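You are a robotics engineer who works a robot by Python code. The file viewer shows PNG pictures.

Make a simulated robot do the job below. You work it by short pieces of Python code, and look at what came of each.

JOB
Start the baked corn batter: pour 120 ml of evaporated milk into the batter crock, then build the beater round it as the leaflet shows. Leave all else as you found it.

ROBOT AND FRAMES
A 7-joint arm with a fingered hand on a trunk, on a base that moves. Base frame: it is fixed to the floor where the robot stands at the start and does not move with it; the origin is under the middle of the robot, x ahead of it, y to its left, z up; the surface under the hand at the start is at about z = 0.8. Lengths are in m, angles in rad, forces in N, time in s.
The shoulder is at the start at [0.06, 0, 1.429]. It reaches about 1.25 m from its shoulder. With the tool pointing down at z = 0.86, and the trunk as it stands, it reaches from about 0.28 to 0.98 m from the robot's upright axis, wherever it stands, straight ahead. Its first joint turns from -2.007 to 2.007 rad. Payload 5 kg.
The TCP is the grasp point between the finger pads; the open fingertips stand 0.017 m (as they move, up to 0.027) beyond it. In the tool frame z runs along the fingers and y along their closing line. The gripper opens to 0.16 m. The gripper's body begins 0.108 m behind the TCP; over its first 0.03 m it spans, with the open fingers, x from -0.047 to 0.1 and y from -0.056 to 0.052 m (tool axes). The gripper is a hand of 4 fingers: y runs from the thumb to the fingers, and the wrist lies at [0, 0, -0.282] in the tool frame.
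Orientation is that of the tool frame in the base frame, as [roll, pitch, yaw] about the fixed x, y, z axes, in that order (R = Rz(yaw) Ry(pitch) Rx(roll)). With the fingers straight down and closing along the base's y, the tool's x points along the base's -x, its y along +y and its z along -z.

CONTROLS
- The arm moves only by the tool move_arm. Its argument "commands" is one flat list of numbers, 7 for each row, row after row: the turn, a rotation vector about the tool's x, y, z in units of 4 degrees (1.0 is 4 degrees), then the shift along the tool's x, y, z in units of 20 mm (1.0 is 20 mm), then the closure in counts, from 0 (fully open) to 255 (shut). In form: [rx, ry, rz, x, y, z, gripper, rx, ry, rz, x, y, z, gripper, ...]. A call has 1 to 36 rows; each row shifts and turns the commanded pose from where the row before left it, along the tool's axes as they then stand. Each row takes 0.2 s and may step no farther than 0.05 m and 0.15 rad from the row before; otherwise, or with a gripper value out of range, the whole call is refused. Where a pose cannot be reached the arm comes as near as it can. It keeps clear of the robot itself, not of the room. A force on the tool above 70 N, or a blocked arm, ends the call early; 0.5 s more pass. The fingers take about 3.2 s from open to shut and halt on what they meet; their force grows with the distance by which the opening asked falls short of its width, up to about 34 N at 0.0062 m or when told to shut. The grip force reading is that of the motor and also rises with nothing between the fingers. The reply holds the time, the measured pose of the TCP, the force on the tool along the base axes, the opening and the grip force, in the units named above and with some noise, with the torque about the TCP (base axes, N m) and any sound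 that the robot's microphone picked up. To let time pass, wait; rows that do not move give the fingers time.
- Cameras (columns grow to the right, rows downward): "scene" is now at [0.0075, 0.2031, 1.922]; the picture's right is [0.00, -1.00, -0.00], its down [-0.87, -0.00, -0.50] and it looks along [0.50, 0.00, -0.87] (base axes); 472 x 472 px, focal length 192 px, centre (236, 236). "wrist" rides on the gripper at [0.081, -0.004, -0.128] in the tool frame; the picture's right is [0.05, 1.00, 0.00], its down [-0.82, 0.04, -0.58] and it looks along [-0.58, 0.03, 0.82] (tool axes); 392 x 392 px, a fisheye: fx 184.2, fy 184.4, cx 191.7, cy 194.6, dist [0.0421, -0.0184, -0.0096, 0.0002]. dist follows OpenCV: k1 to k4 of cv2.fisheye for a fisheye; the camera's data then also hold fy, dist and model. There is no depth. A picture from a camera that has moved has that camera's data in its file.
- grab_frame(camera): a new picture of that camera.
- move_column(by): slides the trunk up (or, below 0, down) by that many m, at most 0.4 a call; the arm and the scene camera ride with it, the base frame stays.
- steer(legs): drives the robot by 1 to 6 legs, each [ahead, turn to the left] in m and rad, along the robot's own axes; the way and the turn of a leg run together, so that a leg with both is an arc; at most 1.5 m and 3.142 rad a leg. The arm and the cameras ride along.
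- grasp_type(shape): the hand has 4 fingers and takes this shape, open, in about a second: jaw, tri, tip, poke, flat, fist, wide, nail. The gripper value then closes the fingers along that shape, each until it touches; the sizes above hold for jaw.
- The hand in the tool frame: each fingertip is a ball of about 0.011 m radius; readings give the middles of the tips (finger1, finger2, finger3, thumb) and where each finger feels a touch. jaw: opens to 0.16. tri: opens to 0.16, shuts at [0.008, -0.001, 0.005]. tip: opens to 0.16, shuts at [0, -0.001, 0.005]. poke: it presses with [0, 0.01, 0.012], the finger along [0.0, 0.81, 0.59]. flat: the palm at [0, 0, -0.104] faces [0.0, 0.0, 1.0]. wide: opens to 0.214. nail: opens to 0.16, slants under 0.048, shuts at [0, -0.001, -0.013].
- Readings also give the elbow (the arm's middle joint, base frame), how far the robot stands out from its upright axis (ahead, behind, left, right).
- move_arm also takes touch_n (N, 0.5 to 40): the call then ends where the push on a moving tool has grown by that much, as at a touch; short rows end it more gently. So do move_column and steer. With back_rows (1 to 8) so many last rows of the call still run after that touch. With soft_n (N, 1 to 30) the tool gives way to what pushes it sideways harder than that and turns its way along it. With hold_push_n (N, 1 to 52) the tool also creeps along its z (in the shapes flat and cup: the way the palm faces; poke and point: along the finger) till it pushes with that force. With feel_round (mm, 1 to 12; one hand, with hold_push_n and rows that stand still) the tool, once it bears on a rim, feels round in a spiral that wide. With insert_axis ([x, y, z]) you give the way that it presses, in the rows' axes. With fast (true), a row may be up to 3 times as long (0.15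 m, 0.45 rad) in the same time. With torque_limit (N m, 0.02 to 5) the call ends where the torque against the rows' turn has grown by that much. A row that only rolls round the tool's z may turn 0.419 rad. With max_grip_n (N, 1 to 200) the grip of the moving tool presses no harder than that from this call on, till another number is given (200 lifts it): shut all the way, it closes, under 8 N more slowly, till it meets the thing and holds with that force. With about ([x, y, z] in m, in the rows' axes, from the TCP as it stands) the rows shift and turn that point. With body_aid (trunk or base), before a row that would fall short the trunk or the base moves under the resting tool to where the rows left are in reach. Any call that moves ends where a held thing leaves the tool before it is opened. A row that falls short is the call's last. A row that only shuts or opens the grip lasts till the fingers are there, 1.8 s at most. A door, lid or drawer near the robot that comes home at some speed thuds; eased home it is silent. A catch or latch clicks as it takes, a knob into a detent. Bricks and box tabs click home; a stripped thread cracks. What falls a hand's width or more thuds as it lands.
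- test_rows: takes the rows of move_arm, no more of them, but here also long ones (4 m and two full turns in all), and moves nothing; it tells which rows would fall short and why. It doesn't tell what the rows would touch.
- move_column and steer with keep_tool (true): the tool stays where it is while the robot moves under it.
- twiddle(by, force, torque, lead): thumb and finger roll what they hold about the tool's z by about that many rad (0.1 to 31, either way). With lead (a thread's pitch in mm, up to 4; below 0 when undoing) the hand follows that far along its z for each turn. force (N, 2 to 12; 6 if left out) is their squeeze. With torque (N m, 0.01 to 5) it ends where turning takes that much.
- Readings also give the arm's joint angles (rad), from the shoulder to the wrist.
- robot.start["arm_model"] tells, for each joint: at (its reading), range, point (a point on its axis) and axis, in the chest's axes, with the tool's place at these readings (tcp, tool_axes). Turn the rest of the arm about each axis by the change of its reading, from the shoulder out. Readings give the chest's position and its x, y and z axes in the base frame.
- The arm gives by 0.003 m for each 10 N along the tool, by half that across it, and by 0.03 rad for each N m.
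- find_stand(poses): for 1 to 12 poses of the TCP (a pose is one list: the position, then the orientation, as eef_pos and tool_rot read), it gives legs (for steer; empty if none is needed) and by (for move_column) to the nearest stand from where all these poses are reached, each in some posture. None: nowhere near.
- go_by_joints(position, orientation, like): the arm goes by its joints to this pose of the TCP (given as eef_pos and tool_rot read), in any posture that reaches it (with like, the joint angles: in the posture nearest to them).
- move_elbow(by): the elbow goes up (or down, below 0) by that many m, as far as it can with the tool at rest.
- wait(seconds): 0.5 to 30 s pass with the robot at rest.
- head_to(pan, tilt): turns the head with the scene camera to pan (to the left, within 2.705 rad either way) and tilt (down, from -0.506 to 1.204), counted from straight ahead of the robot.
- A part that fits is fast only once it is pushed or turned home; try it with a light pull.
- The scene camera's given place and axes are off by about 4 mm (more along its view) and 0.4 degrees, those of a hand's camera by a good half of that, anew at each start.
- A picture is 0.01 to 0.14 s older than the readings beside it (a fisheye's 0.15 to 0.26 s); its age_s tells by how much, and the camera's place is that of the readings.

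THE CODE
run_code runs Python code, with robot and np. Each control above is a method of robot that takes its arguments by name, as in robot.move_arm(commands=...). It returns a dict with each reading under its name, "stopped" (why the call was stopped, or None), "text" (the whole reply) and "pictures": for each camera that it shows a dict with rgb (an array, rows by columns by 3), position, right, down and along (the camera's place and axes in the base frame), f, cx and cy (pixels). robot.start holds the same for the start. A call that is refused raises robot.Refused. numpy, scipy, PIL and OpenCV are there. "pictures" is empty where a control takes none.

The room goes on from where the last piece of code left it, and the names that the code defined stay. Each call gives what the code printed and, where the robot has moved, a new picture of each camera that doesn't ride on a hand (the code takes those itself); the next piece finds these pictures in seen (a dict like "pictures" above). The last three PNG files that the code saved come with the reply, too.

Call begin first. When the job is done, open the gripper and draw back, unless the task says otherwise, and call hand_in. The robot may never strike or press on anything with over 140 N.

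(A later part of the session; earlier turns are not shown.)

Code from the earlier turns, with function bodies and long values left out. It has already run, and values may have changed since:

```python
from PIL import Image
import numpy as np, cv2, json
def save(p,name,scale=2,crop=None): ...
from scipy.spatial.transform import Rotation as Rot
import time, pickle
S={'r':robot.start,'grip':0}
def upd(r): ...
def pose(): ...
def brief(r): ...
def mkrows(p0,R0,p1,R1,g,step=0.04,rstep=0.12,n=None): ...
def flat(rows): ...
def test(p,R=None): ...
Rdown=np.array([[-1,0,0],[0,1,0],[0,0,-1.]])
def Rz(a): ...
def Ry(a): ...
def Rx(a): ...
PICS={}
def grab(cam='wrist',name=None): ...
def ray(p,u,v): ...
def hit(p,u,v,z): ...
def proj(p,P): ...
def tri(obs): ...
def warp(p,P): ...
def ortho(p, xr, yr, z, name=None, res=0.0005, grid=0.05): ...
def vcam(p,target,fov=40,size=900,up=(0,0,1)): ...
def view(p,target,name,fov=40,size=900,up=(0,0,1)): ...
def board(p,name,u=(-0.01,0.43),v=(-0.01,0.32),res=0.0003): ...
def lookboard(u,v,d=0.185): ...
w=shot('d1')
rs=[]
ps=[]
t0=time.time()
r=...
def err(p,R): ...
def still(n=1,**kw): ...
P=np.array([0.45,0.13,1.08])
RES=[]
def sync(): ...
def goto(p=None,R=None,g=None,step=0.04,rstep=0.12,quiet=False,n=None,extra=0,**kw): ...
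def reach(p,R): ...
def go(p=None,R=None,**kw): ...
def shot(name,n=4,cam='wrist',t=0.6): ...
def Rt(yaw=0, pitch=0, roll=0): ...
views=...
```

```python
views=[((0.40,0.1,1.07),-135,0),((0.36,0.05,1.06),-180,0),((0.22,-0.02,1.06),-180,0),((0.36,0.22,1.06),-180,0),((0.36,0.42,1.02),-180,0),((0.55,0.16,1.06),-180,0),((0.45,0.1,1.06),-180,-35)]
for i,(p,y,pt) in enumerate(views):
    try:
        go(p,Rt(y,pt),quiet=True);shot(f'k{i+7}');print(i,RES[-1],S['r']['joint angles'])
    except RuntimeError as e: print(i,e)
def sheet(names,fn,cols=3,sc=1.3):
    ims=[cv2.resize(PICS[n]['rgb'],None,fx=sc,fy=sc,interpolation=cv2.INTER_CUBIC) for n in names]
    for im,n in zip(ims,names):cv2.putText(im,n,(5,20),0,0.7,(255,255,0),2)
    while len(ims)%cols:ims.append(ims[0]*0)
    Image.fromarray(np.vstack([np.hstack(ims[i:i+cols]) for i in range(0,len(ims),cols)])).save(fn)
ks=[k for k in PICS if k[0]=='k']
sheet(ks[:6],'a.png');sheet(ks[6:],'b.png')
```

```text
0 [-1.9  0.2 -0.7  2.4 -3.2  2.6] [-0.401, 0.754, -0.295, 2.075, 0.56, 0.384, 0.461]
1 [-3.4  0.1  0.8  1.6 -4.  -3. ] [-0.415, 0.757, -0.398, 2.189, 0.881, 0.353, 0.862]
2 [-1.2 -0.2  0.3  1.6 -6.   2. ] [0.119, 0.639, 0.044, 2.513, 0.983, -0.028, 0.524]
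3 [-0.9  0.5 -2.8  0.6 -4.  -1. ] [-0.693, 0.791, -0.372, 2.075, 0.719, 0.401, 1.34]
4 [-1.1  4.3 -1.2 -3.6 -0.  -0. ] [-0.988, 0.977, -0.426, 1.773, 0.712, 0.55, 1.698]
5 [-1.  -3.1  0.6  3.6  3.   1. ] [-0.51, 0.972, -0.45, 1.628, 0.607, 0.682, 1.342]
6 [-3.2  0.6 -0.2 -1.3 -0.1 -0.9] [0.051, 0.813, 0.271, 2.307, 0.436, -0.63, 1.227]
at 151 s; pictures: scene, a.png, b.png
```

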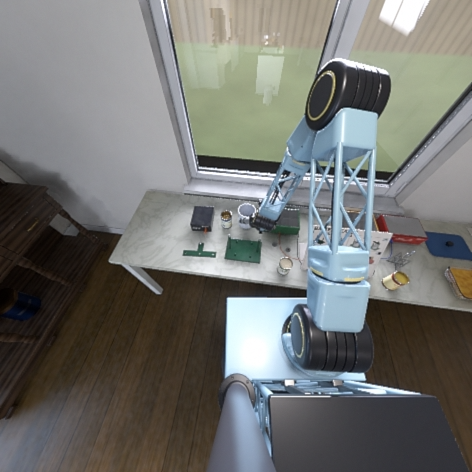

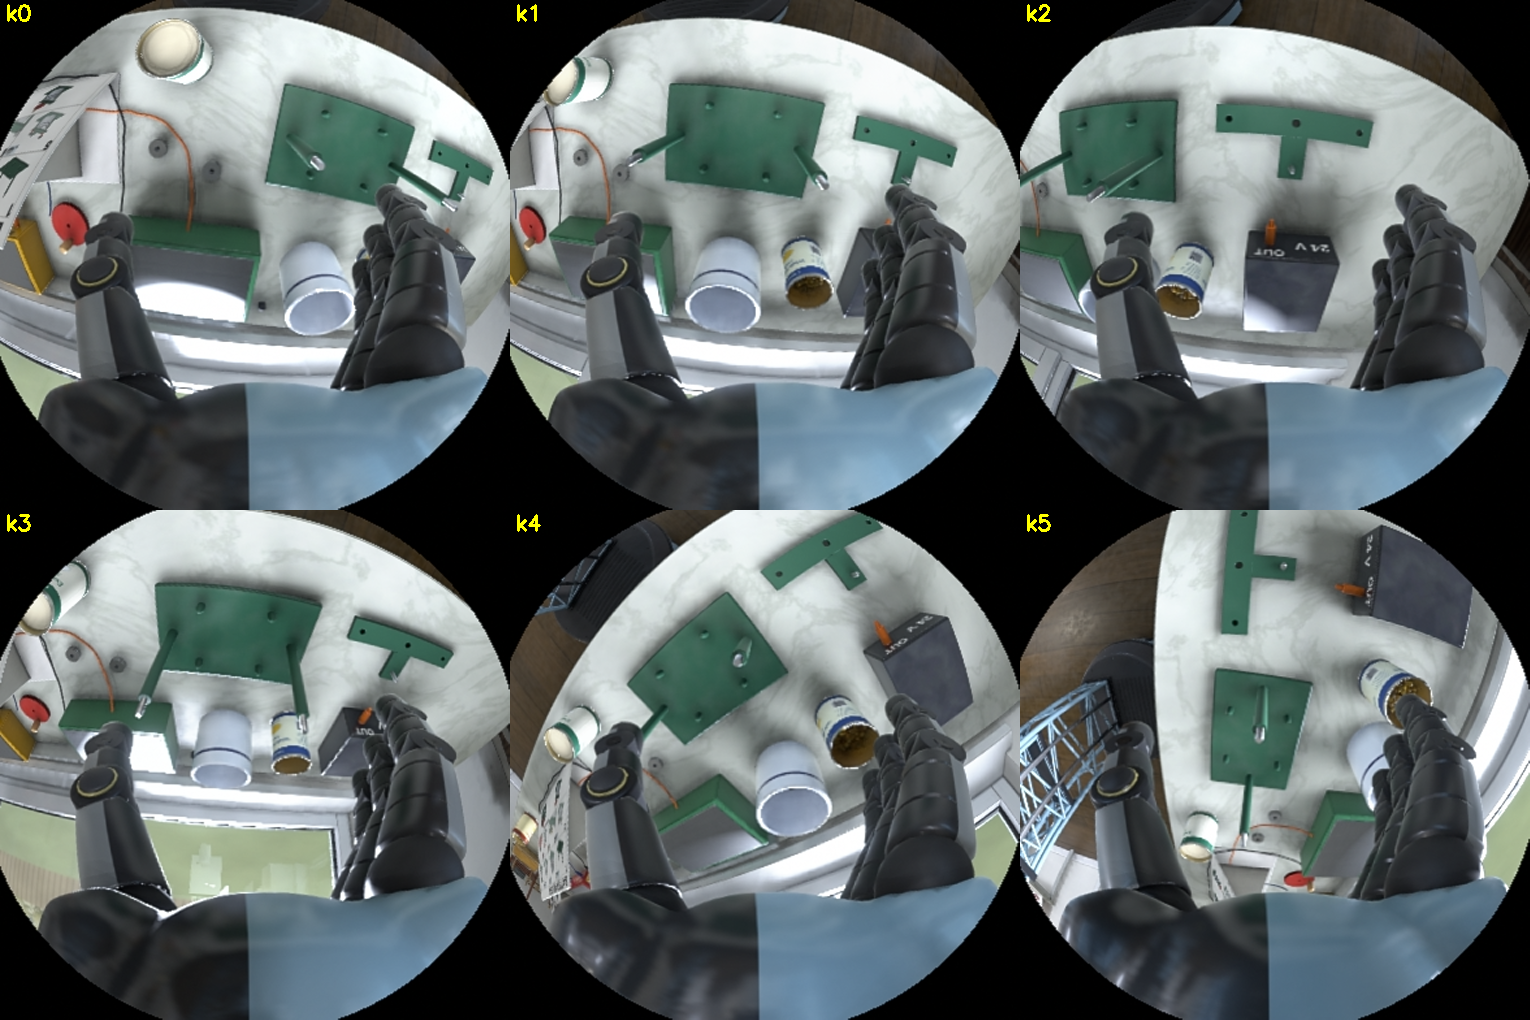

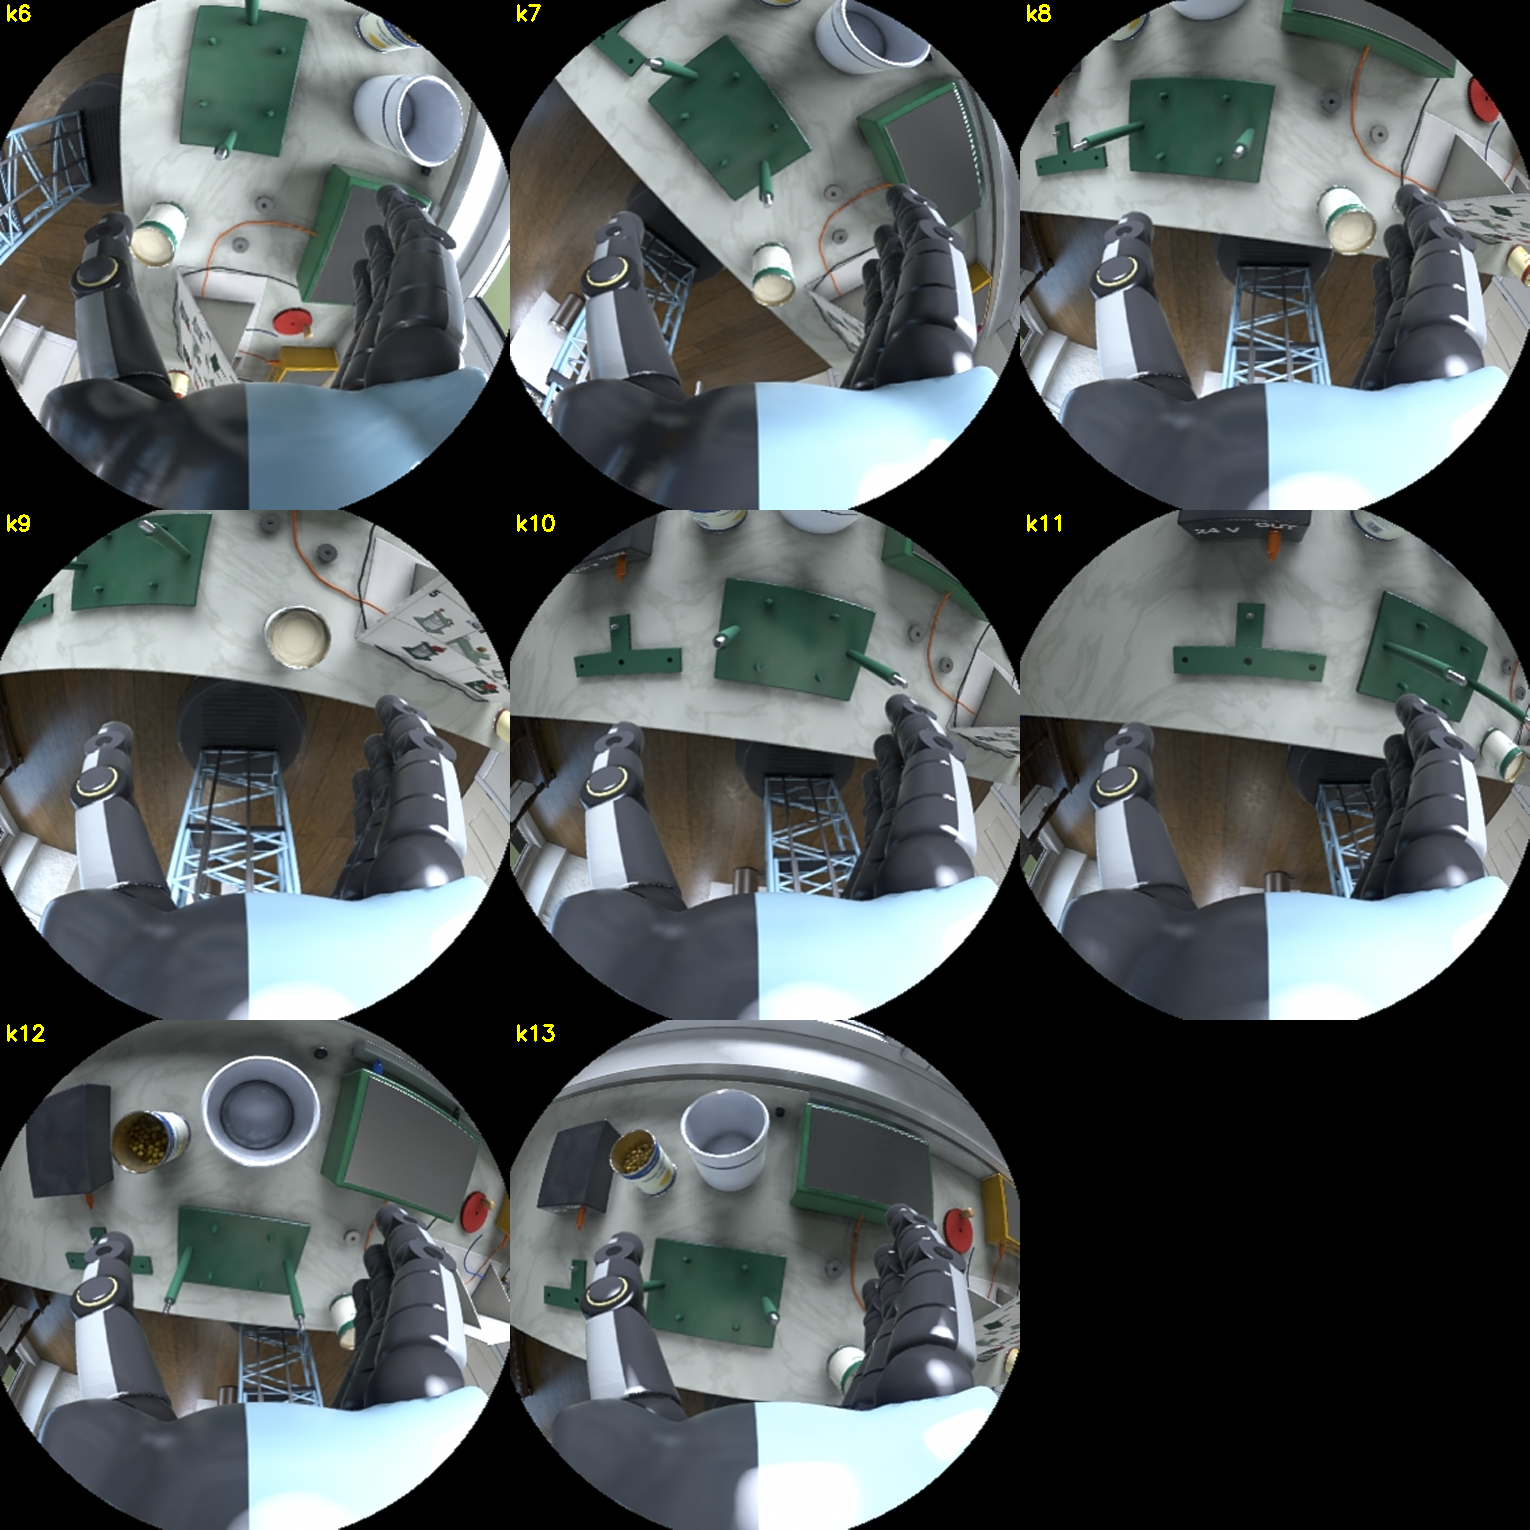

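```python
from scipy import ndimage as ndi
from scipy.optimize import least_squares
def sp(n,u,v,c,r): return (PICS[n],(u-c*510)/1.3,(v-r*510)/1.3)
G={}
G['n1']=tri([sp('k0',158,146,0,0),sp('k8',1379,133,2,0),sp('k6',240,245,0,0)])
G['n2']=tri([sp('k0',212,171,0,0),sp('k8',1331,101,2,0),sp('k6',265,203,0,0)])
G['b1']=tri([sp('k2',1229,118,2,0),sp('k11',1313,667,2,1)])
G['b2']=tri([sp('k2',1296,123,2,0),sp('k11',1248,661,2,1)])
G['b3']=tri([sp('k2',1358,132,2,0),sp('k11',1185,660,2,1)])
G['g']=tri([(PICS['w0'],408/2.5,327/2.5),(PICS['t4'],139/2.5,273/2.5),(PICS['t5'],667/2.5,406/2.5)])
for k in G:print(k,G[k])
G={k:v[0] for k,v in G.items()}
names=[f'k{i}' for i in range(14)]+['t1','t2','t3','t4','t5','w0']
HAND=np.zeros((392,392),np.uint8)
cv2.fillPoly(HAND,[np.array([[52,392],[52,200],[62,172],[88,160],[105,168],[110,230],[135,290],[250,292],[268,195],[278,170],[286,140],[305,138],[332,155],[355,185],[362,280],[392,300],[392,392]])],1)
def valid(u,v): return 6<u<386 and 6<v<386 and np.hypot(u-191.7,v-194.6)<198 and not HAND[int(v),int(u)]
def dark(p,X,rad=0.006):
    res=0.0003;a=np.arange(-0.012,0.0121,res);A,B=np.meshgrid(a,a,indexing='ij')
    im=warp(p,np.stack([X[0]+A,X[1]+B,np.full_like(A,X[2])],-1)).astype(float)
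    g=im.max(-1);d=ndi.gaussian_filter(g,0.002/res)-ndi.gaussian_filter(g,0.005/res)
    d[np.hypot(A,B)>rad]=1e9
    i,j=np.unravel_index(np.argmin(d),d.shape)
    m=np.hypot(A-A[i,j],B-B[i,j])<0.006
    bg=np.percentile(g[m],70);wt=np.clip(bg-g-0.3*(bg-g[m].min()),0,None)*m
    c=np.array([X[0]+(wt*A).sum()/wt.sum(),X[1]+(wt*B).sum()/wt.sum(),X[2]])
    im=im.clip(0,255).astype(np.uint8).copy()
    cv2.drawMarker(im,(int((c[1]-X[1]+0.012)/res+.5),int((c[0]-X[0]+0.012)/res+.5)),(255,255,0),0,5,1)
    return proj(p,c),im
OBS=[];rows=[]
for k,X in G.items():
    row=[]
    for n in names:
        p=PICS[n];uv=proj(p,X);d=X-p['position'];im=np.zeros((81,81,3),np.uint8)
        if valid(*uv) and -d[2]/np.linalg.norm(d)>0.75:
            uv,im=dark(p,X);OBS.append((k,n,uv))
        im=im.copy();cv2.putText(im,n,(0,10),0,0.35,(255,255,0),1);row.append(im)
    rows.append(np.hstack(row))
Image.fromarray(np.vstack(rows)).save('a.png');print(len(OBS))
```

```text
n1 (array([ 0.41089429, -0.13570891,  0.77906757]), [1.2788820867165336, 1.6777704873060177, 1.239732462254565])
n2 (array([ 0.45312616, -0.04077127,  0.78416163]), [0.3429853186460938, 0.6270404939440052, 0.46224449830609476])
b1 (array([0.36384678, 0.35946181, 0.78078495]), [0.5369070528404947, 0.4960366201792114])
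b2 (array([0.36728761, 0.45756334, 0.78199564]), [0.2665738376237688, 0.23975325998676889])
b3 (array([0.36924537, 0.55474644, 0.78068056]), [0.2795613359219044, 0.2953832733055172])
g (array([ 0.54575667, -0.35114022,  0.81322399]), [0.26397378917837794, 0.5935255732924476, 0.49731651103079577])
56
at 151 s; pictures: a.png
```

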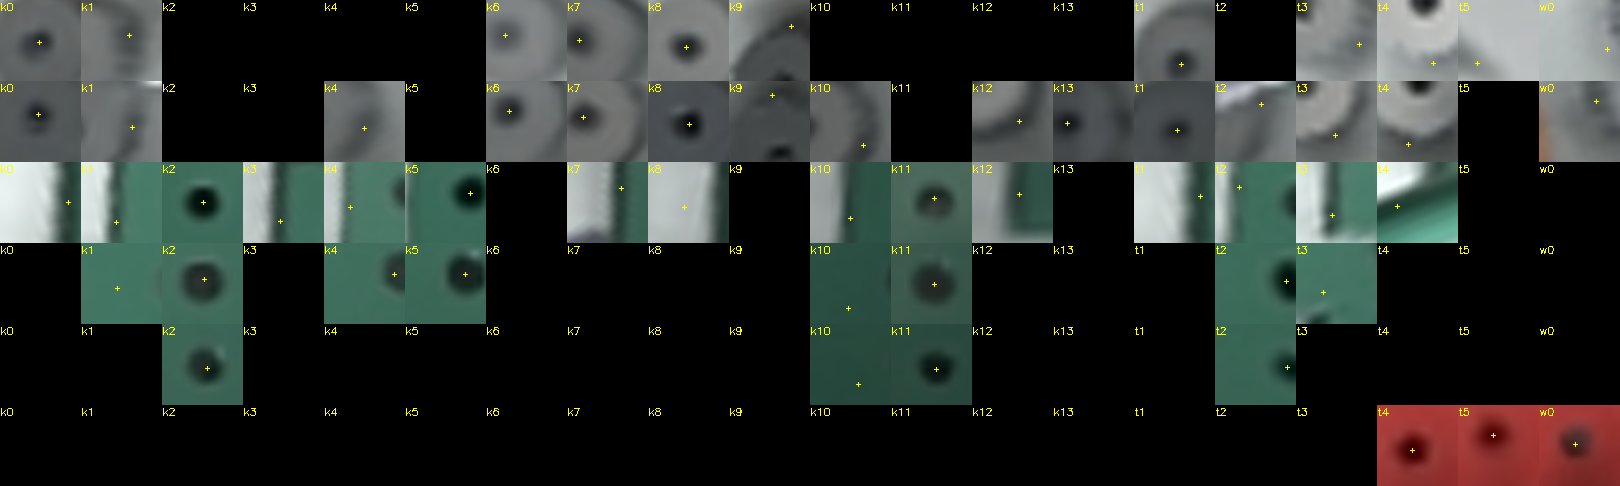

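```python
for n in PICS:
    if 'raw' not in PICS[n]: PICS[n]['raw']={k:PICS[n][k].copy() for k in('position','right','down','along')}
CAL=np.zeros(7)
def fixed(p,c):
    r=p['raw'];M=np.stack([r['right'],r['down'],r['along']],1)
    U,_,Vt=np.linalg.svd(M);M=U@Vt
    M2=M@Rot.from_rotvec(c[:3]).as_matrix()
    q=dict(p);q.update(position=r['position']+M@c[3:6],right=M2[:,0],down=M2[:,1],along=M2[:,2],f=184.2*(1+c[6]),fy=184.4*(1+c[6]));return q
def fix(p): p.update(fixed(p,CAL))
seed=[('n1',)+sp('k0',158,146,0,0),('n1',)+sp('k8',1379,133,2,0),('n1',)+sp('k6',240,245,0,0),('n1',PICS['t4'],345/2.5,97/2.5),('n1',PICS['t3'],190/2.5,131/2.5),('n1',)+sp('k10',946,665,1,1),
('n2',)+sp('k0',212,171,0,0),('n2',)+sp('k8',1331,101,2,0),('n2',)+sp('k6',265,203,0,0),('n2',PICS['t4'],445/2.5,135/2.5),('n2',PICS['t3'],272/2.5,151/2.5),('n2',)+sp('k10',916,633,1,1),
('b1',)+sp('k2',1229,118,2,0),('b1',)+sp('k11',1313,667,2,1),('b1',)+sp('k1',867,128,1,0),('b1',)+sp('k10',670,660,1,1),
('b2',)+sp('k2',1296,123,2,0),('b2',)+sp('k11',1248,661,2,1),('b2',)+sp('k1',913,143,1,0),('b2',)+sp('k10',621,662,1,1),
('b3',)+sp('k2',1358,132,2,0),('b3',)+sp('k11',1185,660,2,1),('b3',)+sp('k1',946,156,1,0),('b3',)+sp('k10',583,666,1,1)]
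keys=['n1','n2','b1','b2','b3','g']
def BA(obs,usef=False):
    def f(x):
        c=x[:7];X=x[7:].reshape(-1,3);cache={}
        r=[]
        for k,p,u,v in obs:
            if id(p) not in cache:cache[id(p)]=fixed(p,c)
            r+=list(proj(cache[id(p)],X[keys.index(k)])-[u,v])
        return np.r_[r,c[:3]/0.01*0.3,c[3:6]/0.003*0.3,c[6]/(0.01 if usef else 1e-6)*0.3,(x[7:]-x0[7:])*0.1]
    x0=np.r_[CAL,np.ravel([G[k] for k in keys])]
    s=least_squares(f,x0,loss='soft_l1',f_scale=0.4,x_scale=0.001)
    cov=np.linalg.inv(s.jac.T@s.jac)*0.3**2
    return s.x[:7],dict(zip(keys,s.x[7:].reshape(-1,3))),s.fun[:2*len(obs)].reshape(-1,2),np.sqrt(np.diag(cov))[:7]
CAL,G,res,sd=BA(seed);print(CAL,sd,G,np.std(res))
for it in range(2):
    for n in PICS:
        if PICS[n].get('model')=='fisheye':fix(PICS[n])
    OBS=[];rows=[];ON=[]
    for k,X in G.items():
        row=[]
        for n in names:
            p=PICS[n];uv=proj(p,X);d=X-p['position'];im=np.zeros((81,81,3),np.uint8)
            if valid(*uv) and -d[2]/np.linalg.norm(d)>0.72 and (k,n) not in[('n1','t5'),('n2','t2'),('b1','t4'),('b1','k8'),('n2','t5'),('n2','k1')]:
                uv,im=dark(p,X,0.005);OBS.append((k,p,*uv));ON.append(n)
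            im=im.copy();cv2.putText(im,n,(0,10),0,0.35,(255,255,0),1);row.append(im)
        rows.append(np.hstack(row))
    CAL,G,res,sd=BA(OBS);print(CAL.round(4),sd.round(4),np.std(res),np.median(np.abs(res)))
print(G)
Image.fromarray(np.vstack(rows)).save('a.png')
for n in names: print(n,[(o[0],tuple(r.round(1))) for o,r,m in zip(OBS,res,ON) if m==n].__repr__().replace('np.float64',''))
```

```text
[ 9.99660408e-04  1.20238371e-04  7.95049652e-03 -1.32192618e-03
  3.88315824e-03  2.20382654e-03 -4.83535729e-10] [3.69132095e-03 2.12630614e-03 1.67008124e-03 8.91706296e-04
 2.65359537e-03 3.28211215e-03 1.00000008e-06] {'n1': array([ 0.40953005, -0.12263599,  0.80943878]), 'n2': array([ 0.44902658, -0.03628728,  0.80931738]), 'b1': array([0.36542455, 0.36544947, 0.81264624]), 'b2': array([0.36978869, 0.45468428, 0.81550242]), 'b3': array([0.37186967, 0.5444165 , 0.80968168]), 'g': array([ 0.54575667, -0.35114022,  0.81322399])} 0.4893586575688287
[-0.0005 -0.0004  0.0045 -0.0003  0.0026  0.0029 -0.    ] [0.0019 0.001  0.0008 0.0005 0.0011 0.0012 0.    ] 0.365797527170132 0.1776290724788936
[-0.0005 -0.0004  0.0045 -0.0003  0.0026  0.0029 -0.    ] [0.0019 0.001  0.0008 0.0005 0.0011 0.0012 0.    ] 0.3667502603795999 0.1766847517744452
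{'n1': array([ 0.41051673, -0.12245224,  0.81292252]), 'n2': array([ 0.44847102, -0.03690911,  0.81226839]), 'b1': array([0.36604142, 0.36571594, 0.81026397]), 'b2': array([0.36962624, 0.4557888 , 0.81034695]), 'b3': array([0.37268251, 0.54482583, 0.81180735]), 'g': array([ 0.54951056, -0.35199251,  0.81134219])}
k0 [('n1', ((-0.1), (1.0))), ('n2', ((-0.1), (1.0))), ('b1', ((0.2), (0.4)))]
k1 [('n1', ((-0.0), (-0.4))), ('b1', ((-0.4), (-0.8))), ('b2', ((-0.4), (-0.9))), ('b3', ((0.1), (-0.4)))]
k2 [('b1', ((0.3), (0.3))), ('b2', ((0.1), (0.7))), ('b3', ((-0.0), (0.3)))]
k3 [('b1', ((-0.2), (0.7))), ('b2', ((-0.1), (0.9)))]
k4 [('n2', ((-0.2), (-0.1))), ('b1', ((-0.6), (-0.2))), ('b2', ((-0.7), (-0.1)))]
k5 [('b1', ((0.1), (-0.6))), ('b2', ((0.1), (-0.8)))]
k6 [('n1', ((0.3), (-0.1))), ('n2', ((0.4), (-0.1)))]
k7 [('n1', ((-0.1), (0.0))), ('n2', ((-0.1), (0.2))), ('b1', ((-0.2), (-0.0)))]
k8 [('n1', ((0.7), (0.2))), ('n2', ((1.2), (0.3)))]
k9 [('n1', ((-0.1), (-0.4))), ('n2', ((-0.2), (-0.6)))]
k10 [('n1', ((0.0), (0.1))), ('n2', ((0.1), (0.2))), ('b1', ((0.5), (0.1))), ('b2', ((0.5), (-0.1))), ('b3', ((0.3), (-0.1)))]
k11 [('b1', ((0.0), (-0.6))), ('b2', ((-0.1), (0.0))), ('b3', ((-0.1), (0.3)))]
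k12 [('n2', ((-0.3), (-0.5))), ('b1', ((0.1), (-0.0)))]
k13 [('n2', ((-0.2), (0.4))), ('b2', ((-0.3), (0.6)))]
t1 [('n1', ((0.3), (-0.0))), ('n2', ((0.1), (0.2))), ('b1', ((0.1), (-0.3)))]
t2 [('n1', ((-0.0), (-0.0))), ('b1', ((0.1), (0.1))), ('b2', ((0.2), (0.3))), ('b3', ((0.1), (0.3)))]
t3 [('n1', ((0.1), (-0.3))), ('n2', ((0.1), (-0.2))), ('b1', ((-0.1), (-0.4))), ('b2', ((-0.2), (-0.3)))]
t4 [('n1', ((0.1), (0.0))), ('n2', ((0.0), (-0.2))), ('g', ((-0.0), (-0.2)))]
t5 [('g', ((-0.1), (0.3)))]
w0 [('n1', ((-0.2), (-0.2))), ('n2', ((-0.4), (-0.0))), ('g', ((0.1), (-0.0)))]
at 151 s; pictures: a.png
```

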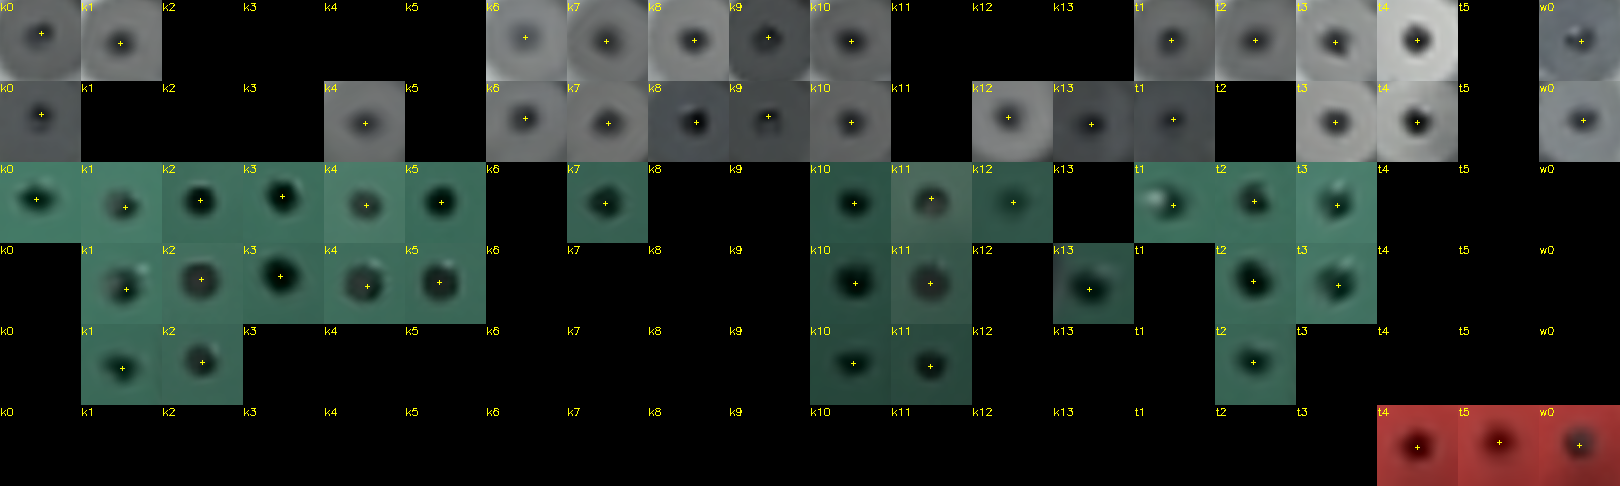

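```python
allv=[((0.42,0.02,1.05),0,0),((0.42,0.2,1.05),0,0),((0.42,0.42,1.02),0,0),((0.33,0.2,1.05),0,25),((0.45,0.25,1.06),-45,0),((0.42,0.3,1.06),-90,0),((0.42,0.05,1.06),-90,0)]+views
for i,(p,y,pt) in enumerate(allv): PICS[f'k{i}']['cmd']=(np.array(p),Rt(y,pt))
def blend(p,ap,ar):
    pm,Rm=p['tcp'];pc,Rc=p['cmd']
    pn=pm+ap*(pc-pm);D=Rot.from_rotvec(ar*Rot.from_matrix(Rc@Rm.T).as_rotvec()).as_matrix()
    r=p['raw'];q=dict(p);q['raw']={'position':pn+D@(r['position']-pm),'right':D@r['right'],'down':D@r['down'],'along':D@r['along']};return q
for ap in(0,0.5,1):
    for ar in(0,0.5,1):
        B={n:blend(PICS[n],ap,ar) for n in names if n[0]=='k'}
        ob=[(o[0],B[n],o[2],o[3]) for o,n in zip(OBS,ON) if n in B]
        c,g,rs,sd=BA(ob);print(ap,ar,np.std(rs).round(3),c.round(4))
```

```text
0 0 0.412 [ 0.0019 -0.0012  0.005  -0.0001  0.0037  0.0031 -0.    ]
0 0.5 0.427 [ 0.0044 -0.0018  0.0051 -0.0002  0.0047  0.0031 -0.    ]
0 1 0.473 [ 0.0069 -0.0028  0.005  -0.      0.0059  0.0029  0.    ]
0.5 0 0.524 [ 0.0033  0.0012  0.004  -0.0011  0.0038  0.0054 -0.    ]
0.5 0.5 0.538 [ 0.0057  0.0006  0.0041 -0.0012  0.0042  0.0061 -0.    ]
0.5 1 0.578 [ 0.0081 -0.0004  0.0041 -0.0011  0.0049  0.0065  0.    ]
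1 0 0.719 [ 0.0052  0.0039  0.0034 -0.0023  0.0042  0.0073 -0.    ]
1 0.5 0.735 [ 0.0075  0.003   0.0035 -0.0023  0.0043  0.0085 -0.    ]
1 1 0.771 [ 0.0097  0.002   0.0038 -0.0022  0.0046  0.0093  0.    ]
at 151 s; pictures: none, as the robot has not moved
```

```python
def circ(c,r,n=72,ax=None):
    a=np.linspace(0,2*np.pi,n)
    if ax is None: return np.array(c)+r*np.stack([np.cos(a),np.sin(a),0*a],1)
    ax=np.array(ax,float);ax/=np.linalg.norm(ax);u=np.cross(ax,[0.3,0.9,0.1]);u/=np.linalg.norm(u);v=np.cross(ax,u)
    return np.array(c)+r*(np.cos(a)[:,None]*u+np.sin(a)[:,None]*v)
COL=[(255,0,0),(0,200,255),(255,0,255),(255,160,0),(0,255,0),(255,255,0)]
def ov(p,target,half,curves=(),size=500,label=None,up=None,dots=True):
    d=np.array(target)-p['position'];D=np.linalg.norm(d)
    if up is None: up=(0,0,1) if abs(d[2])/D<0.9 else (1,0,0)
    q=vcam(p,target,2*np.degrees(np.arctan(half/D)),size,up);im=q['rgb'].copy()
    for i,c in enumerate(curves):
        uv=proj(q,np.atleast_2d(c))
        if len(uv)==1: cv2.drawMarker(im,tuple(int(round(x)) for x in uv[0]),COL[i%6],0,11,1)
        elif dots and len(uv)>12:
            for x in uv: cv2.circle(im,(int(x[0]*16),int(x[1]*16)),18,COL[i%6],-1,cv2.LINE_AA,4)
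        else: cv2.polylines(im,[(uv*16).astype(np.int32)],False,COL[i%6],1,cv2.LINE_AA,4)
    if label: cv2.putText(im,label,(5,20),0,0.6,(255,255,0),2)
    q['im']=im;return q
VQ={}
def ovs(ns,target,half,curves=(),fn='a.png',size=500,cols=3,up=None):
    qs=[ov(PICS[n],target,half,curves,size,n,up) for n in ns]
    VQ['last']=(qs,size,cols);VQ[fn]=VQ['last']
    ims=[q['im'] for q in qs]
    cols=min(cols,len(ims))
    while len(ims)%cols:ims.append(ims[0]*0)
    Image.fromarray(np.vstack([np.hstack(ims[i:i+cols]) for i in range(0,len(ims),cols)])).save(fn)
def pk(u,v,fn='last'):
    qs,size,cols=VQ[fn];return qs[int(v//size)*cols+int(u//size)],u%size,v%size
cx,cy=0.268,-0.072
ovs(['k0','k9','t1','c1','k6','k8'],[cx,cy,0.87],0.075,[circ([cx,cy,0.902],0.037),circ([cx,cy,0.80],0.037)])
ovs(['k1','k12','t3','k3','k6','k13'],[0.625,0.153,0.88],0.11,[circ([0.625,0.153,0.93],0.06),circ([0.625,0.153,0.80],0.06)],'b.png')
```

```text
at 151 s; pictures: a.png, b.png
```

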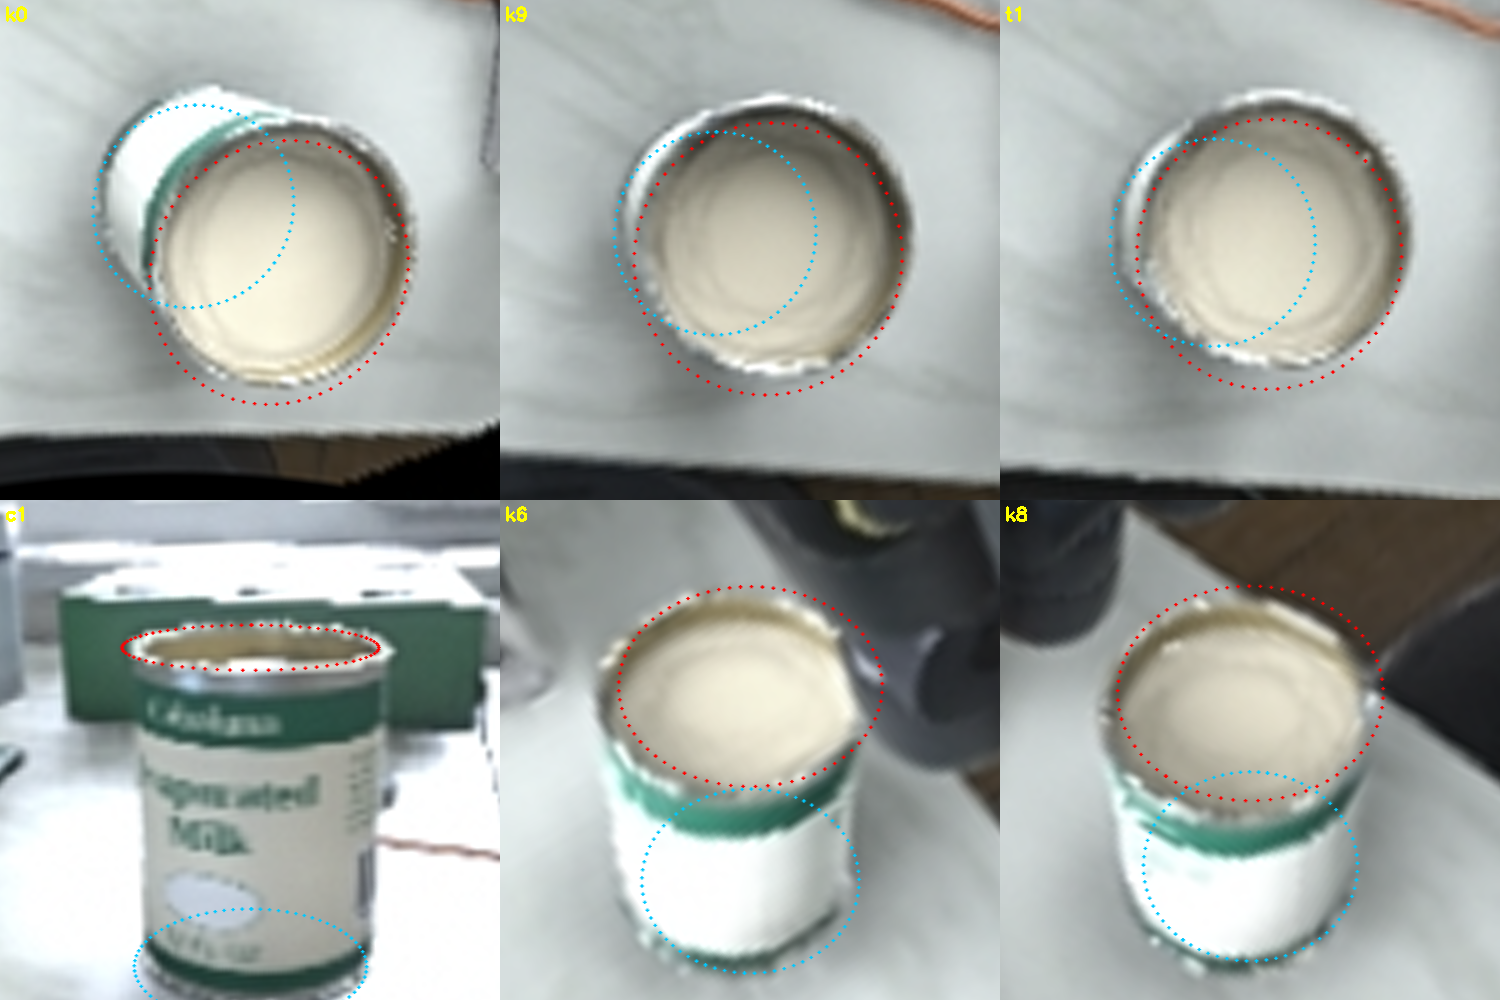

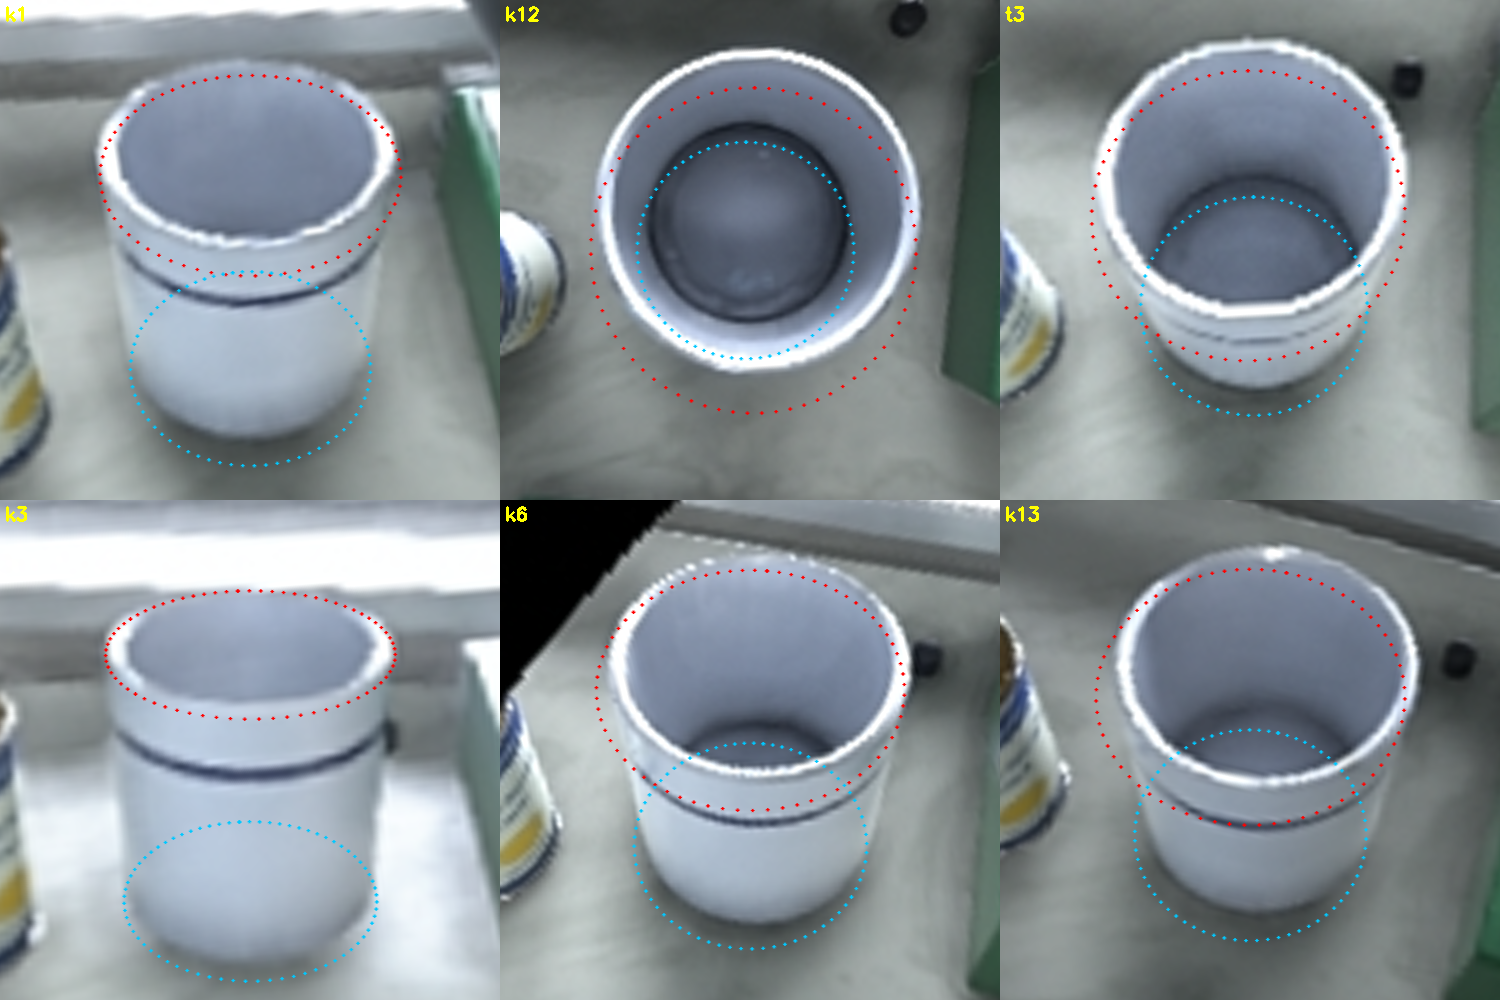

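```python
def fitcirc(pts,x0,fixr=None,fixz=None):
    def f(x):
        r=fixr or x[3];z=fixz or x[2];out=[]
        C=circ([x[0],x[1],z],r,720)
        for q,u,v in pts:
            uv=proj(q,C);d=np.hypot(*(uv-[u,v]).T);i=np.argmin(d)
            t=uv[(i+1)%719]-uv[(i-1)%719];t/=np.linalg.norm(t)
            out.append(((uv[i]-[u,v])@[t[1],-t[0]])/q['f']*np.linalg.norm(C[i]-q['position'])*1000)
        return np.r_[out,(x-x0)*1]
    x0=np.array(x0,float);s=least_squares(f,x0,x_scale=0.001,diff_step=None)
    print(s.x.round(4),'rms mm',np.std(s.fun[:-4]).round(2));return s.x
pts=[pk(u,v,'a.png') for u,v in[(300,117),(417,240),(270,387),(152,265),(770,96),(914,232),(775,377),(640,235),(1280,90),(1412,230),(1290,367),(1143,240),(130,650),(394,652),(260,622),(260,671),(740,597),(600,690),(740,797),(1240,600),(1103,715),(1240,817),(1372,705)]]
can=fitcirc(pts,[0.274,-0.073,0.902,0.038])
pts=[pk(u,v,'b.png') for u,v in[(250,59),(97,155),(397,155),(250,247),(757,47),(597,210),(920,210),(757,373),(1252,39),(1096,175),(1408,175),(1252,317),(106,650),(395,650),(250,705),(760,550),(608,660),(911,660),(760,777),(1270,547),(1117,665),(1420,665),(1270,786)]]
cr=fitcirc(pts,[0.64,0.153,0.93,0.06])
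pts=[pk(u,v,'b.png') for u,v in[(117,155),(377,155),(250,235),(757,60),(613,210),(902,210),(757,358),(1252,53),(1113,175),(1391,175),(1252,303)]]
cri=fitcirc(pts,[0.64,0.153,0.93,0.06],fixz=cr[2])
ovs(['k0','k9','t1','c1','k6','k8'],[can[0],can[1],0.87],0.06,[circ(can[:3],can[3]),circ([can[0],can[1],0.80],can[3]),circ([can[0],can[1],can[2]-0.012],can[3]-0.002)])
ovs(['k1','k12','t3','k3','k6','k13'],[cr[0],cr[1],0.88],0.1,[circ(cr[:3],cr[3]),circ([cr[0],cr[1],0.80],cr[3]),circ([cr[0],cr[1],0.806],cri[3])],'b.png')
```

```text
[ 0.2736 -0.0742  0.9004  0.0379] rms mm 1.07
[0.641  0.151  0.9275 0.0607] rms mm 1.07
[0.6408 0.1514 0.93   0.0542] rms mm 0.73
at 151 s; pictures: a.png, b.png
```

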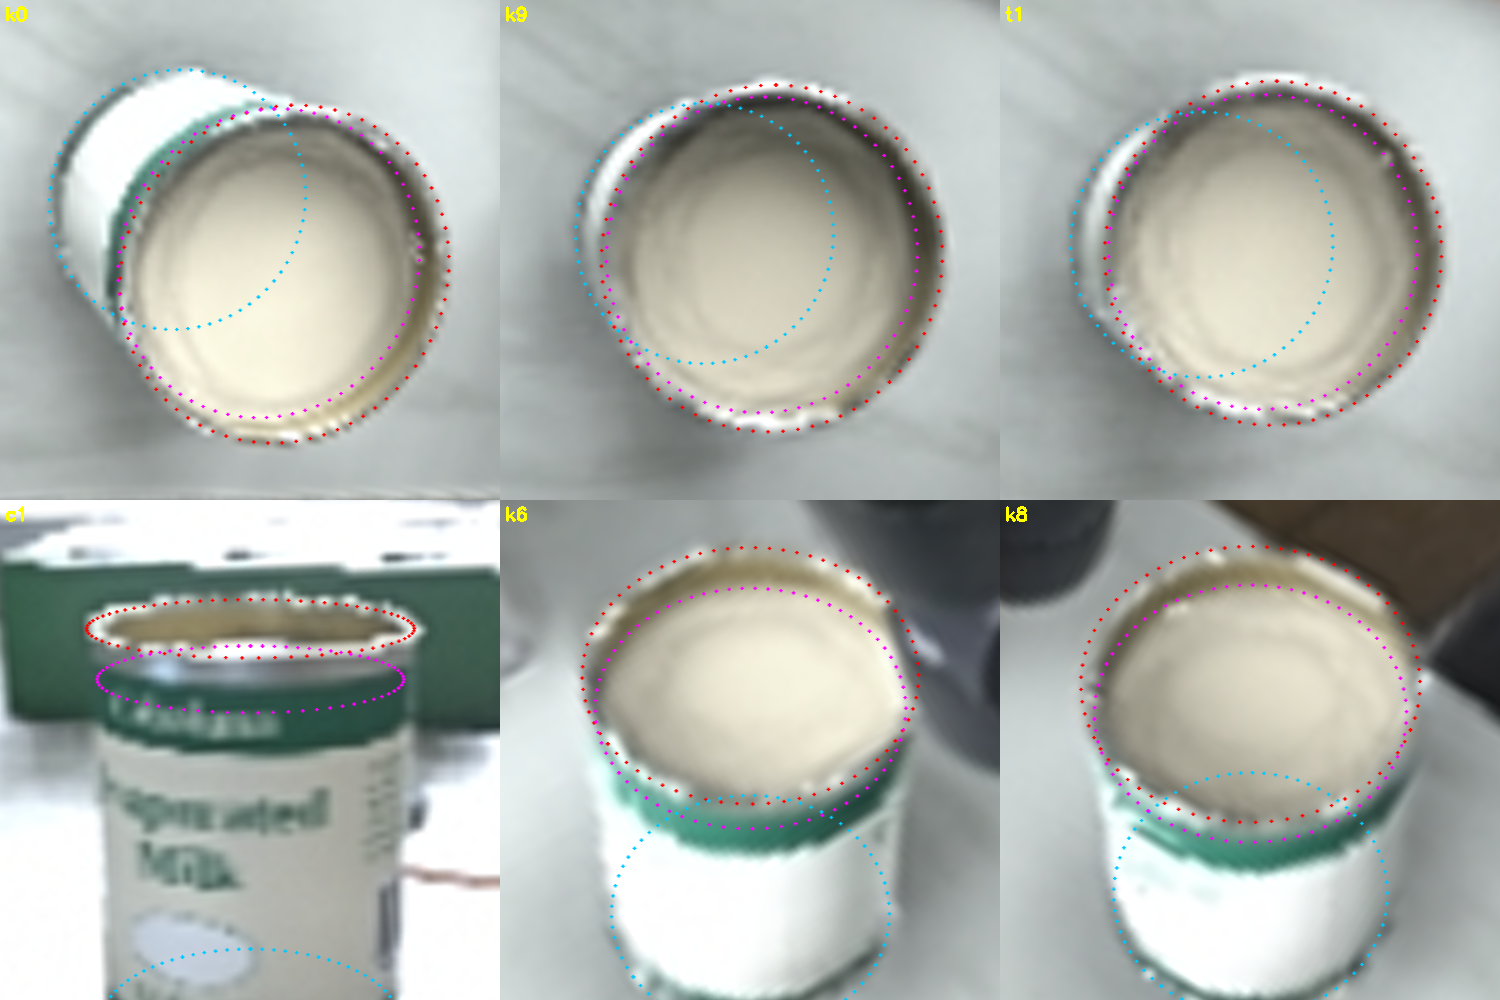

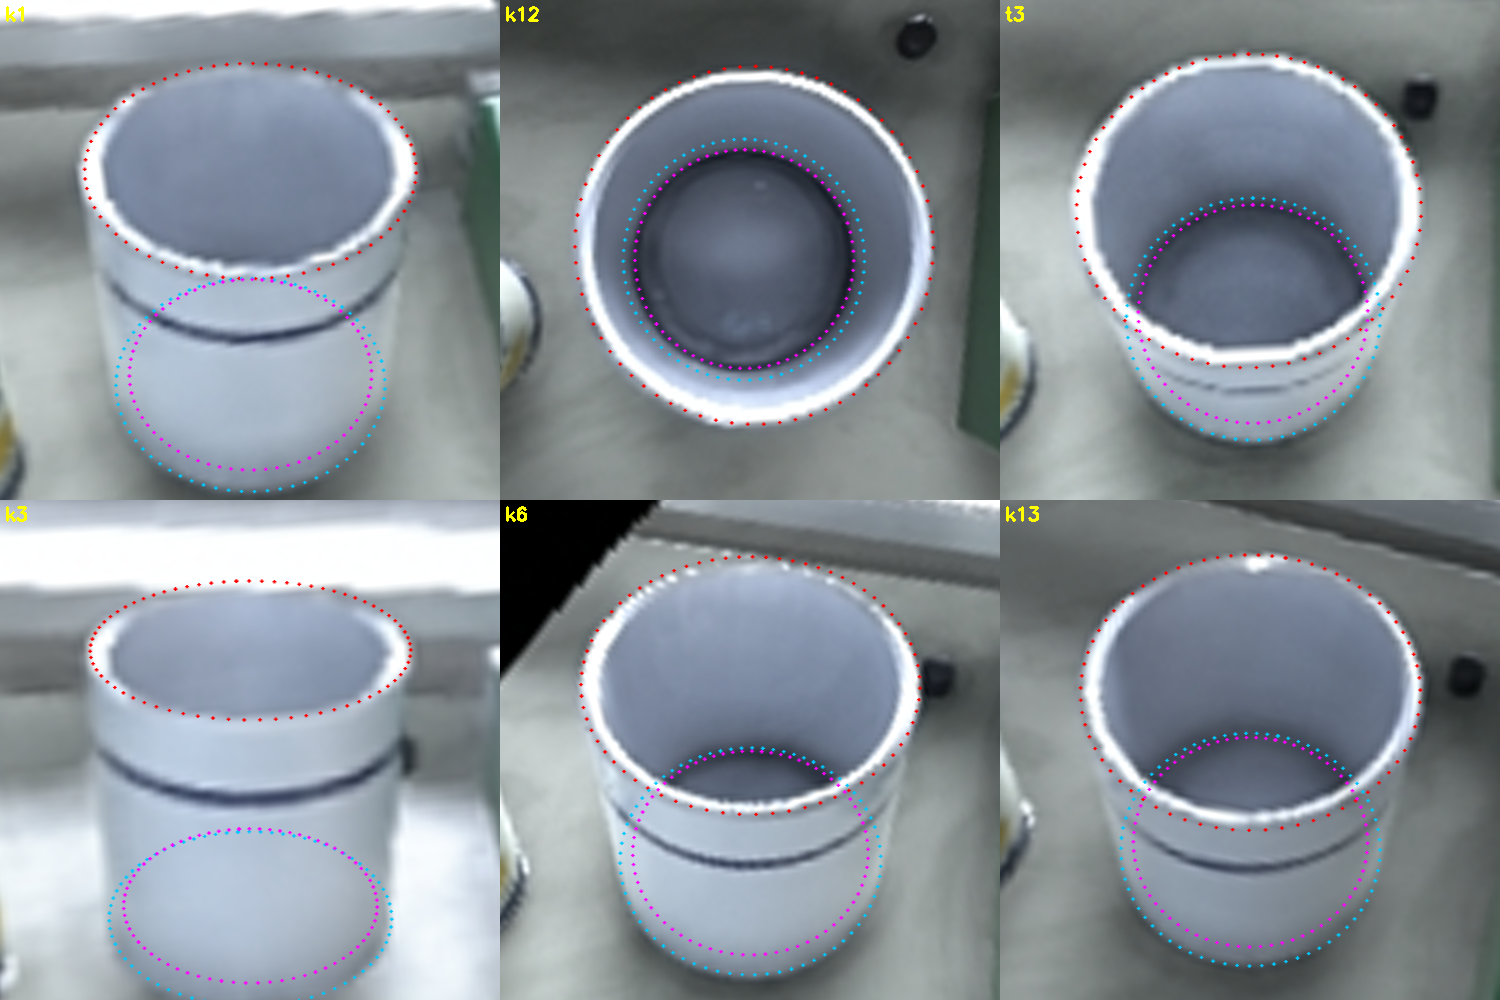

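```python
RG=Rt(-180,-50);print(RG.round(2))
CG=np.array([can[0],can[1],0.853])
def testpath(poses):
    p0,R0=S['cmd'];rows=[]
    for p,R in poses:
        rows+=mkrows(p0,R0,np.array(p,float),R,S['grip'],0.12,0.4);p0,R0=np.array(p,float),R
    print(len(rows),robot.test_rows(commands=flat(rows))['text'])
testpath([([0.3,0.0,1.08],RG),(CG-RG[:,2]*0.1,RG),(CG,RG),(CG+[0,0,0.2],RG),([0.57,0.15,1.05],RG),([0.57,0.15,0.98],Ry(50)@RG)])
print(S['r']['text'])
```

```text
[[ 0.64  0.    0.77]
 [ 0.   -1.    0.  ]
 [ 0.77  0.   -0.64]]
14 would fall short: row 2, 3, 4, 5, 7, 8, 9 (row 2: joint 4 at its end (1 is at the shoulder); short by 0.077 m and 0.122 rad; another posture of the arm reaches the last pose; with body_aid the robot looks for a place from which the rows are in reach)
fingertips at the last pose, as now bent (base frame): [[0.599, 0.06, 0.974], [0.569, 0.06, 0.974], [0.539, 0.06, 0.974], [0.569, 0.243, 0.976]]
time: 151.2
eef_pos: [0.4472, 0.0997, 1.0586]
tool_rot: [-3.142, -0.611, 0.0]
wrist_force: [0.0, -0.1, -0.7]
mean force: [0.22, -0.13, 0.37]
moment: [-0.03, 0.03, 0.02]
gripper_width: 0.16
gripper_force: 0.0
shape: jaw
fingertips: [[0.0298, 0.0906, 0.0056], [0.0004, 0.09, 0.0059], [-0.0296, 0.0902, 0.0063], [0.0003, -0.0932, 0.0039]]
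joint angles: [0.051, 0.813, 0.271, 2.307, 0.436, -0.63, 1.227]
elbow: [0.24, 0.0013, 1.7405]
trunk travel left (down, up): [-0.784, 0.206]
robot x, y, heading: [-0.2157, 0.0021, 0.022]
stands out: [0.704, 0.31, 0.35, 0.35]
chest position: [-0.2109, 0.0013, 1.4275]
chest axes: [[0.9998, 0.0214, -0.0001], [-0.0214, 0.9998, -0.0001], [0.0001, 0.0001, 1.0]]
head pan, tilt: [0.002, 1.0]
at 151 s; pictures: scene
```

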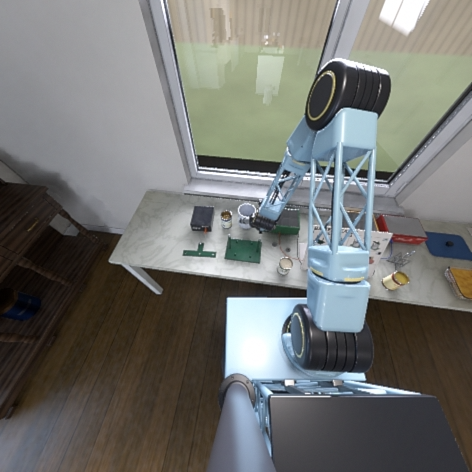

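```python
def steer(legs,**kw):
    r=upd(robot.steer(legs=legs,**kw));sync();print(r['robot x, y, heading'],r['stopped']);return r
def column(by,**kw):
    r=upd(robot.move_column(by=by,**kw));sync();print(r['chest position'],r['stopped']);return r
column(0.06);steer([[-0.12,0]])
testpath([([0.3,0.0,1.08],RG),(CG-RG[:,2]*0.1,RG),(CG,RG),(CG+[0,0,0.2],RG),([0.57,0.15,1.05],RG),([0.57,0.15,0.98],Ry(50)@RG)])
```

```text
[-0.212, 0.0012, 1.4888] None
[-0.3329, -0.0027, 0.024] None
13 every row is in reach
fingertips at the last pose, as now bent (base frame): [[0.6, 0.06, 0.973], [0.57, 0.06, 0.973], [0.54, 0.06, 0.973], [0.569, 0.243, 0.975]]
at 154 s; pictures: scene
```

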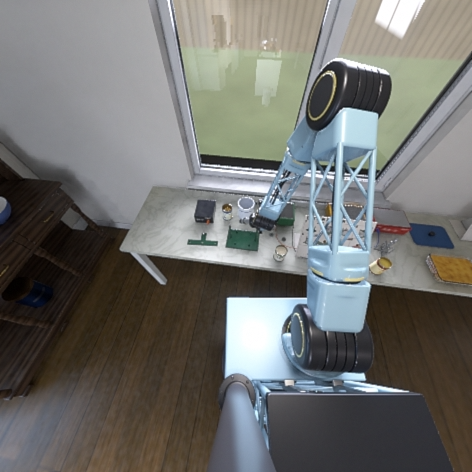

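```python
go([0.22,0.0,1.08],RG,quiet=True)
go(CG-RG[:,2]*0.13+[0,0,0.02],RG,g=60,extra=2)
go(CG-RG[:,2]*0.10,RG)
w=shot('g0');save(w,'a.png',2.5);print(S['r']['fingertips'])
ovs(['g0'],[can[0],can[1],0.87],0.06,[circ(can[:3],can[3]),circ([can[0],can[1],0.80],can[3]),circ([can[0],can[1],can[2]-0.012],can[3]-0.002)],'b.png',800)
```

```text
Traceback (most recent call last):
  File "code25", line 2, in <module>
    go([0.22,0.0,1.08],RG,quiet=True)
    ~~^^^^^^^^^^^^^^^^^^^^^^^^^^^^^^^
  File "code16", line 33, in go
    if not ok: raise RuntimeError(t)
               ^^^^^^^^^^^^^^^^^^^^^
RuntimeError: would fall short: row 4 (row 4: joint 4 at its end (1 is at the shoulder); short by 0.004 m and 0.0 rad; the last pose is in reach with the trunk moved by 0.05 m; with body_aid the robot looks for a place from which the rows are in reach)
fingertips at the last pose, as now bent (base frame): [[0.244, -0.09, 1.098], [0.224, -0.09, 1.075], [0.205, -0.09, 1.052], [0.223, 0.093, 1.077]]
at 154 s; pictures: scene
```

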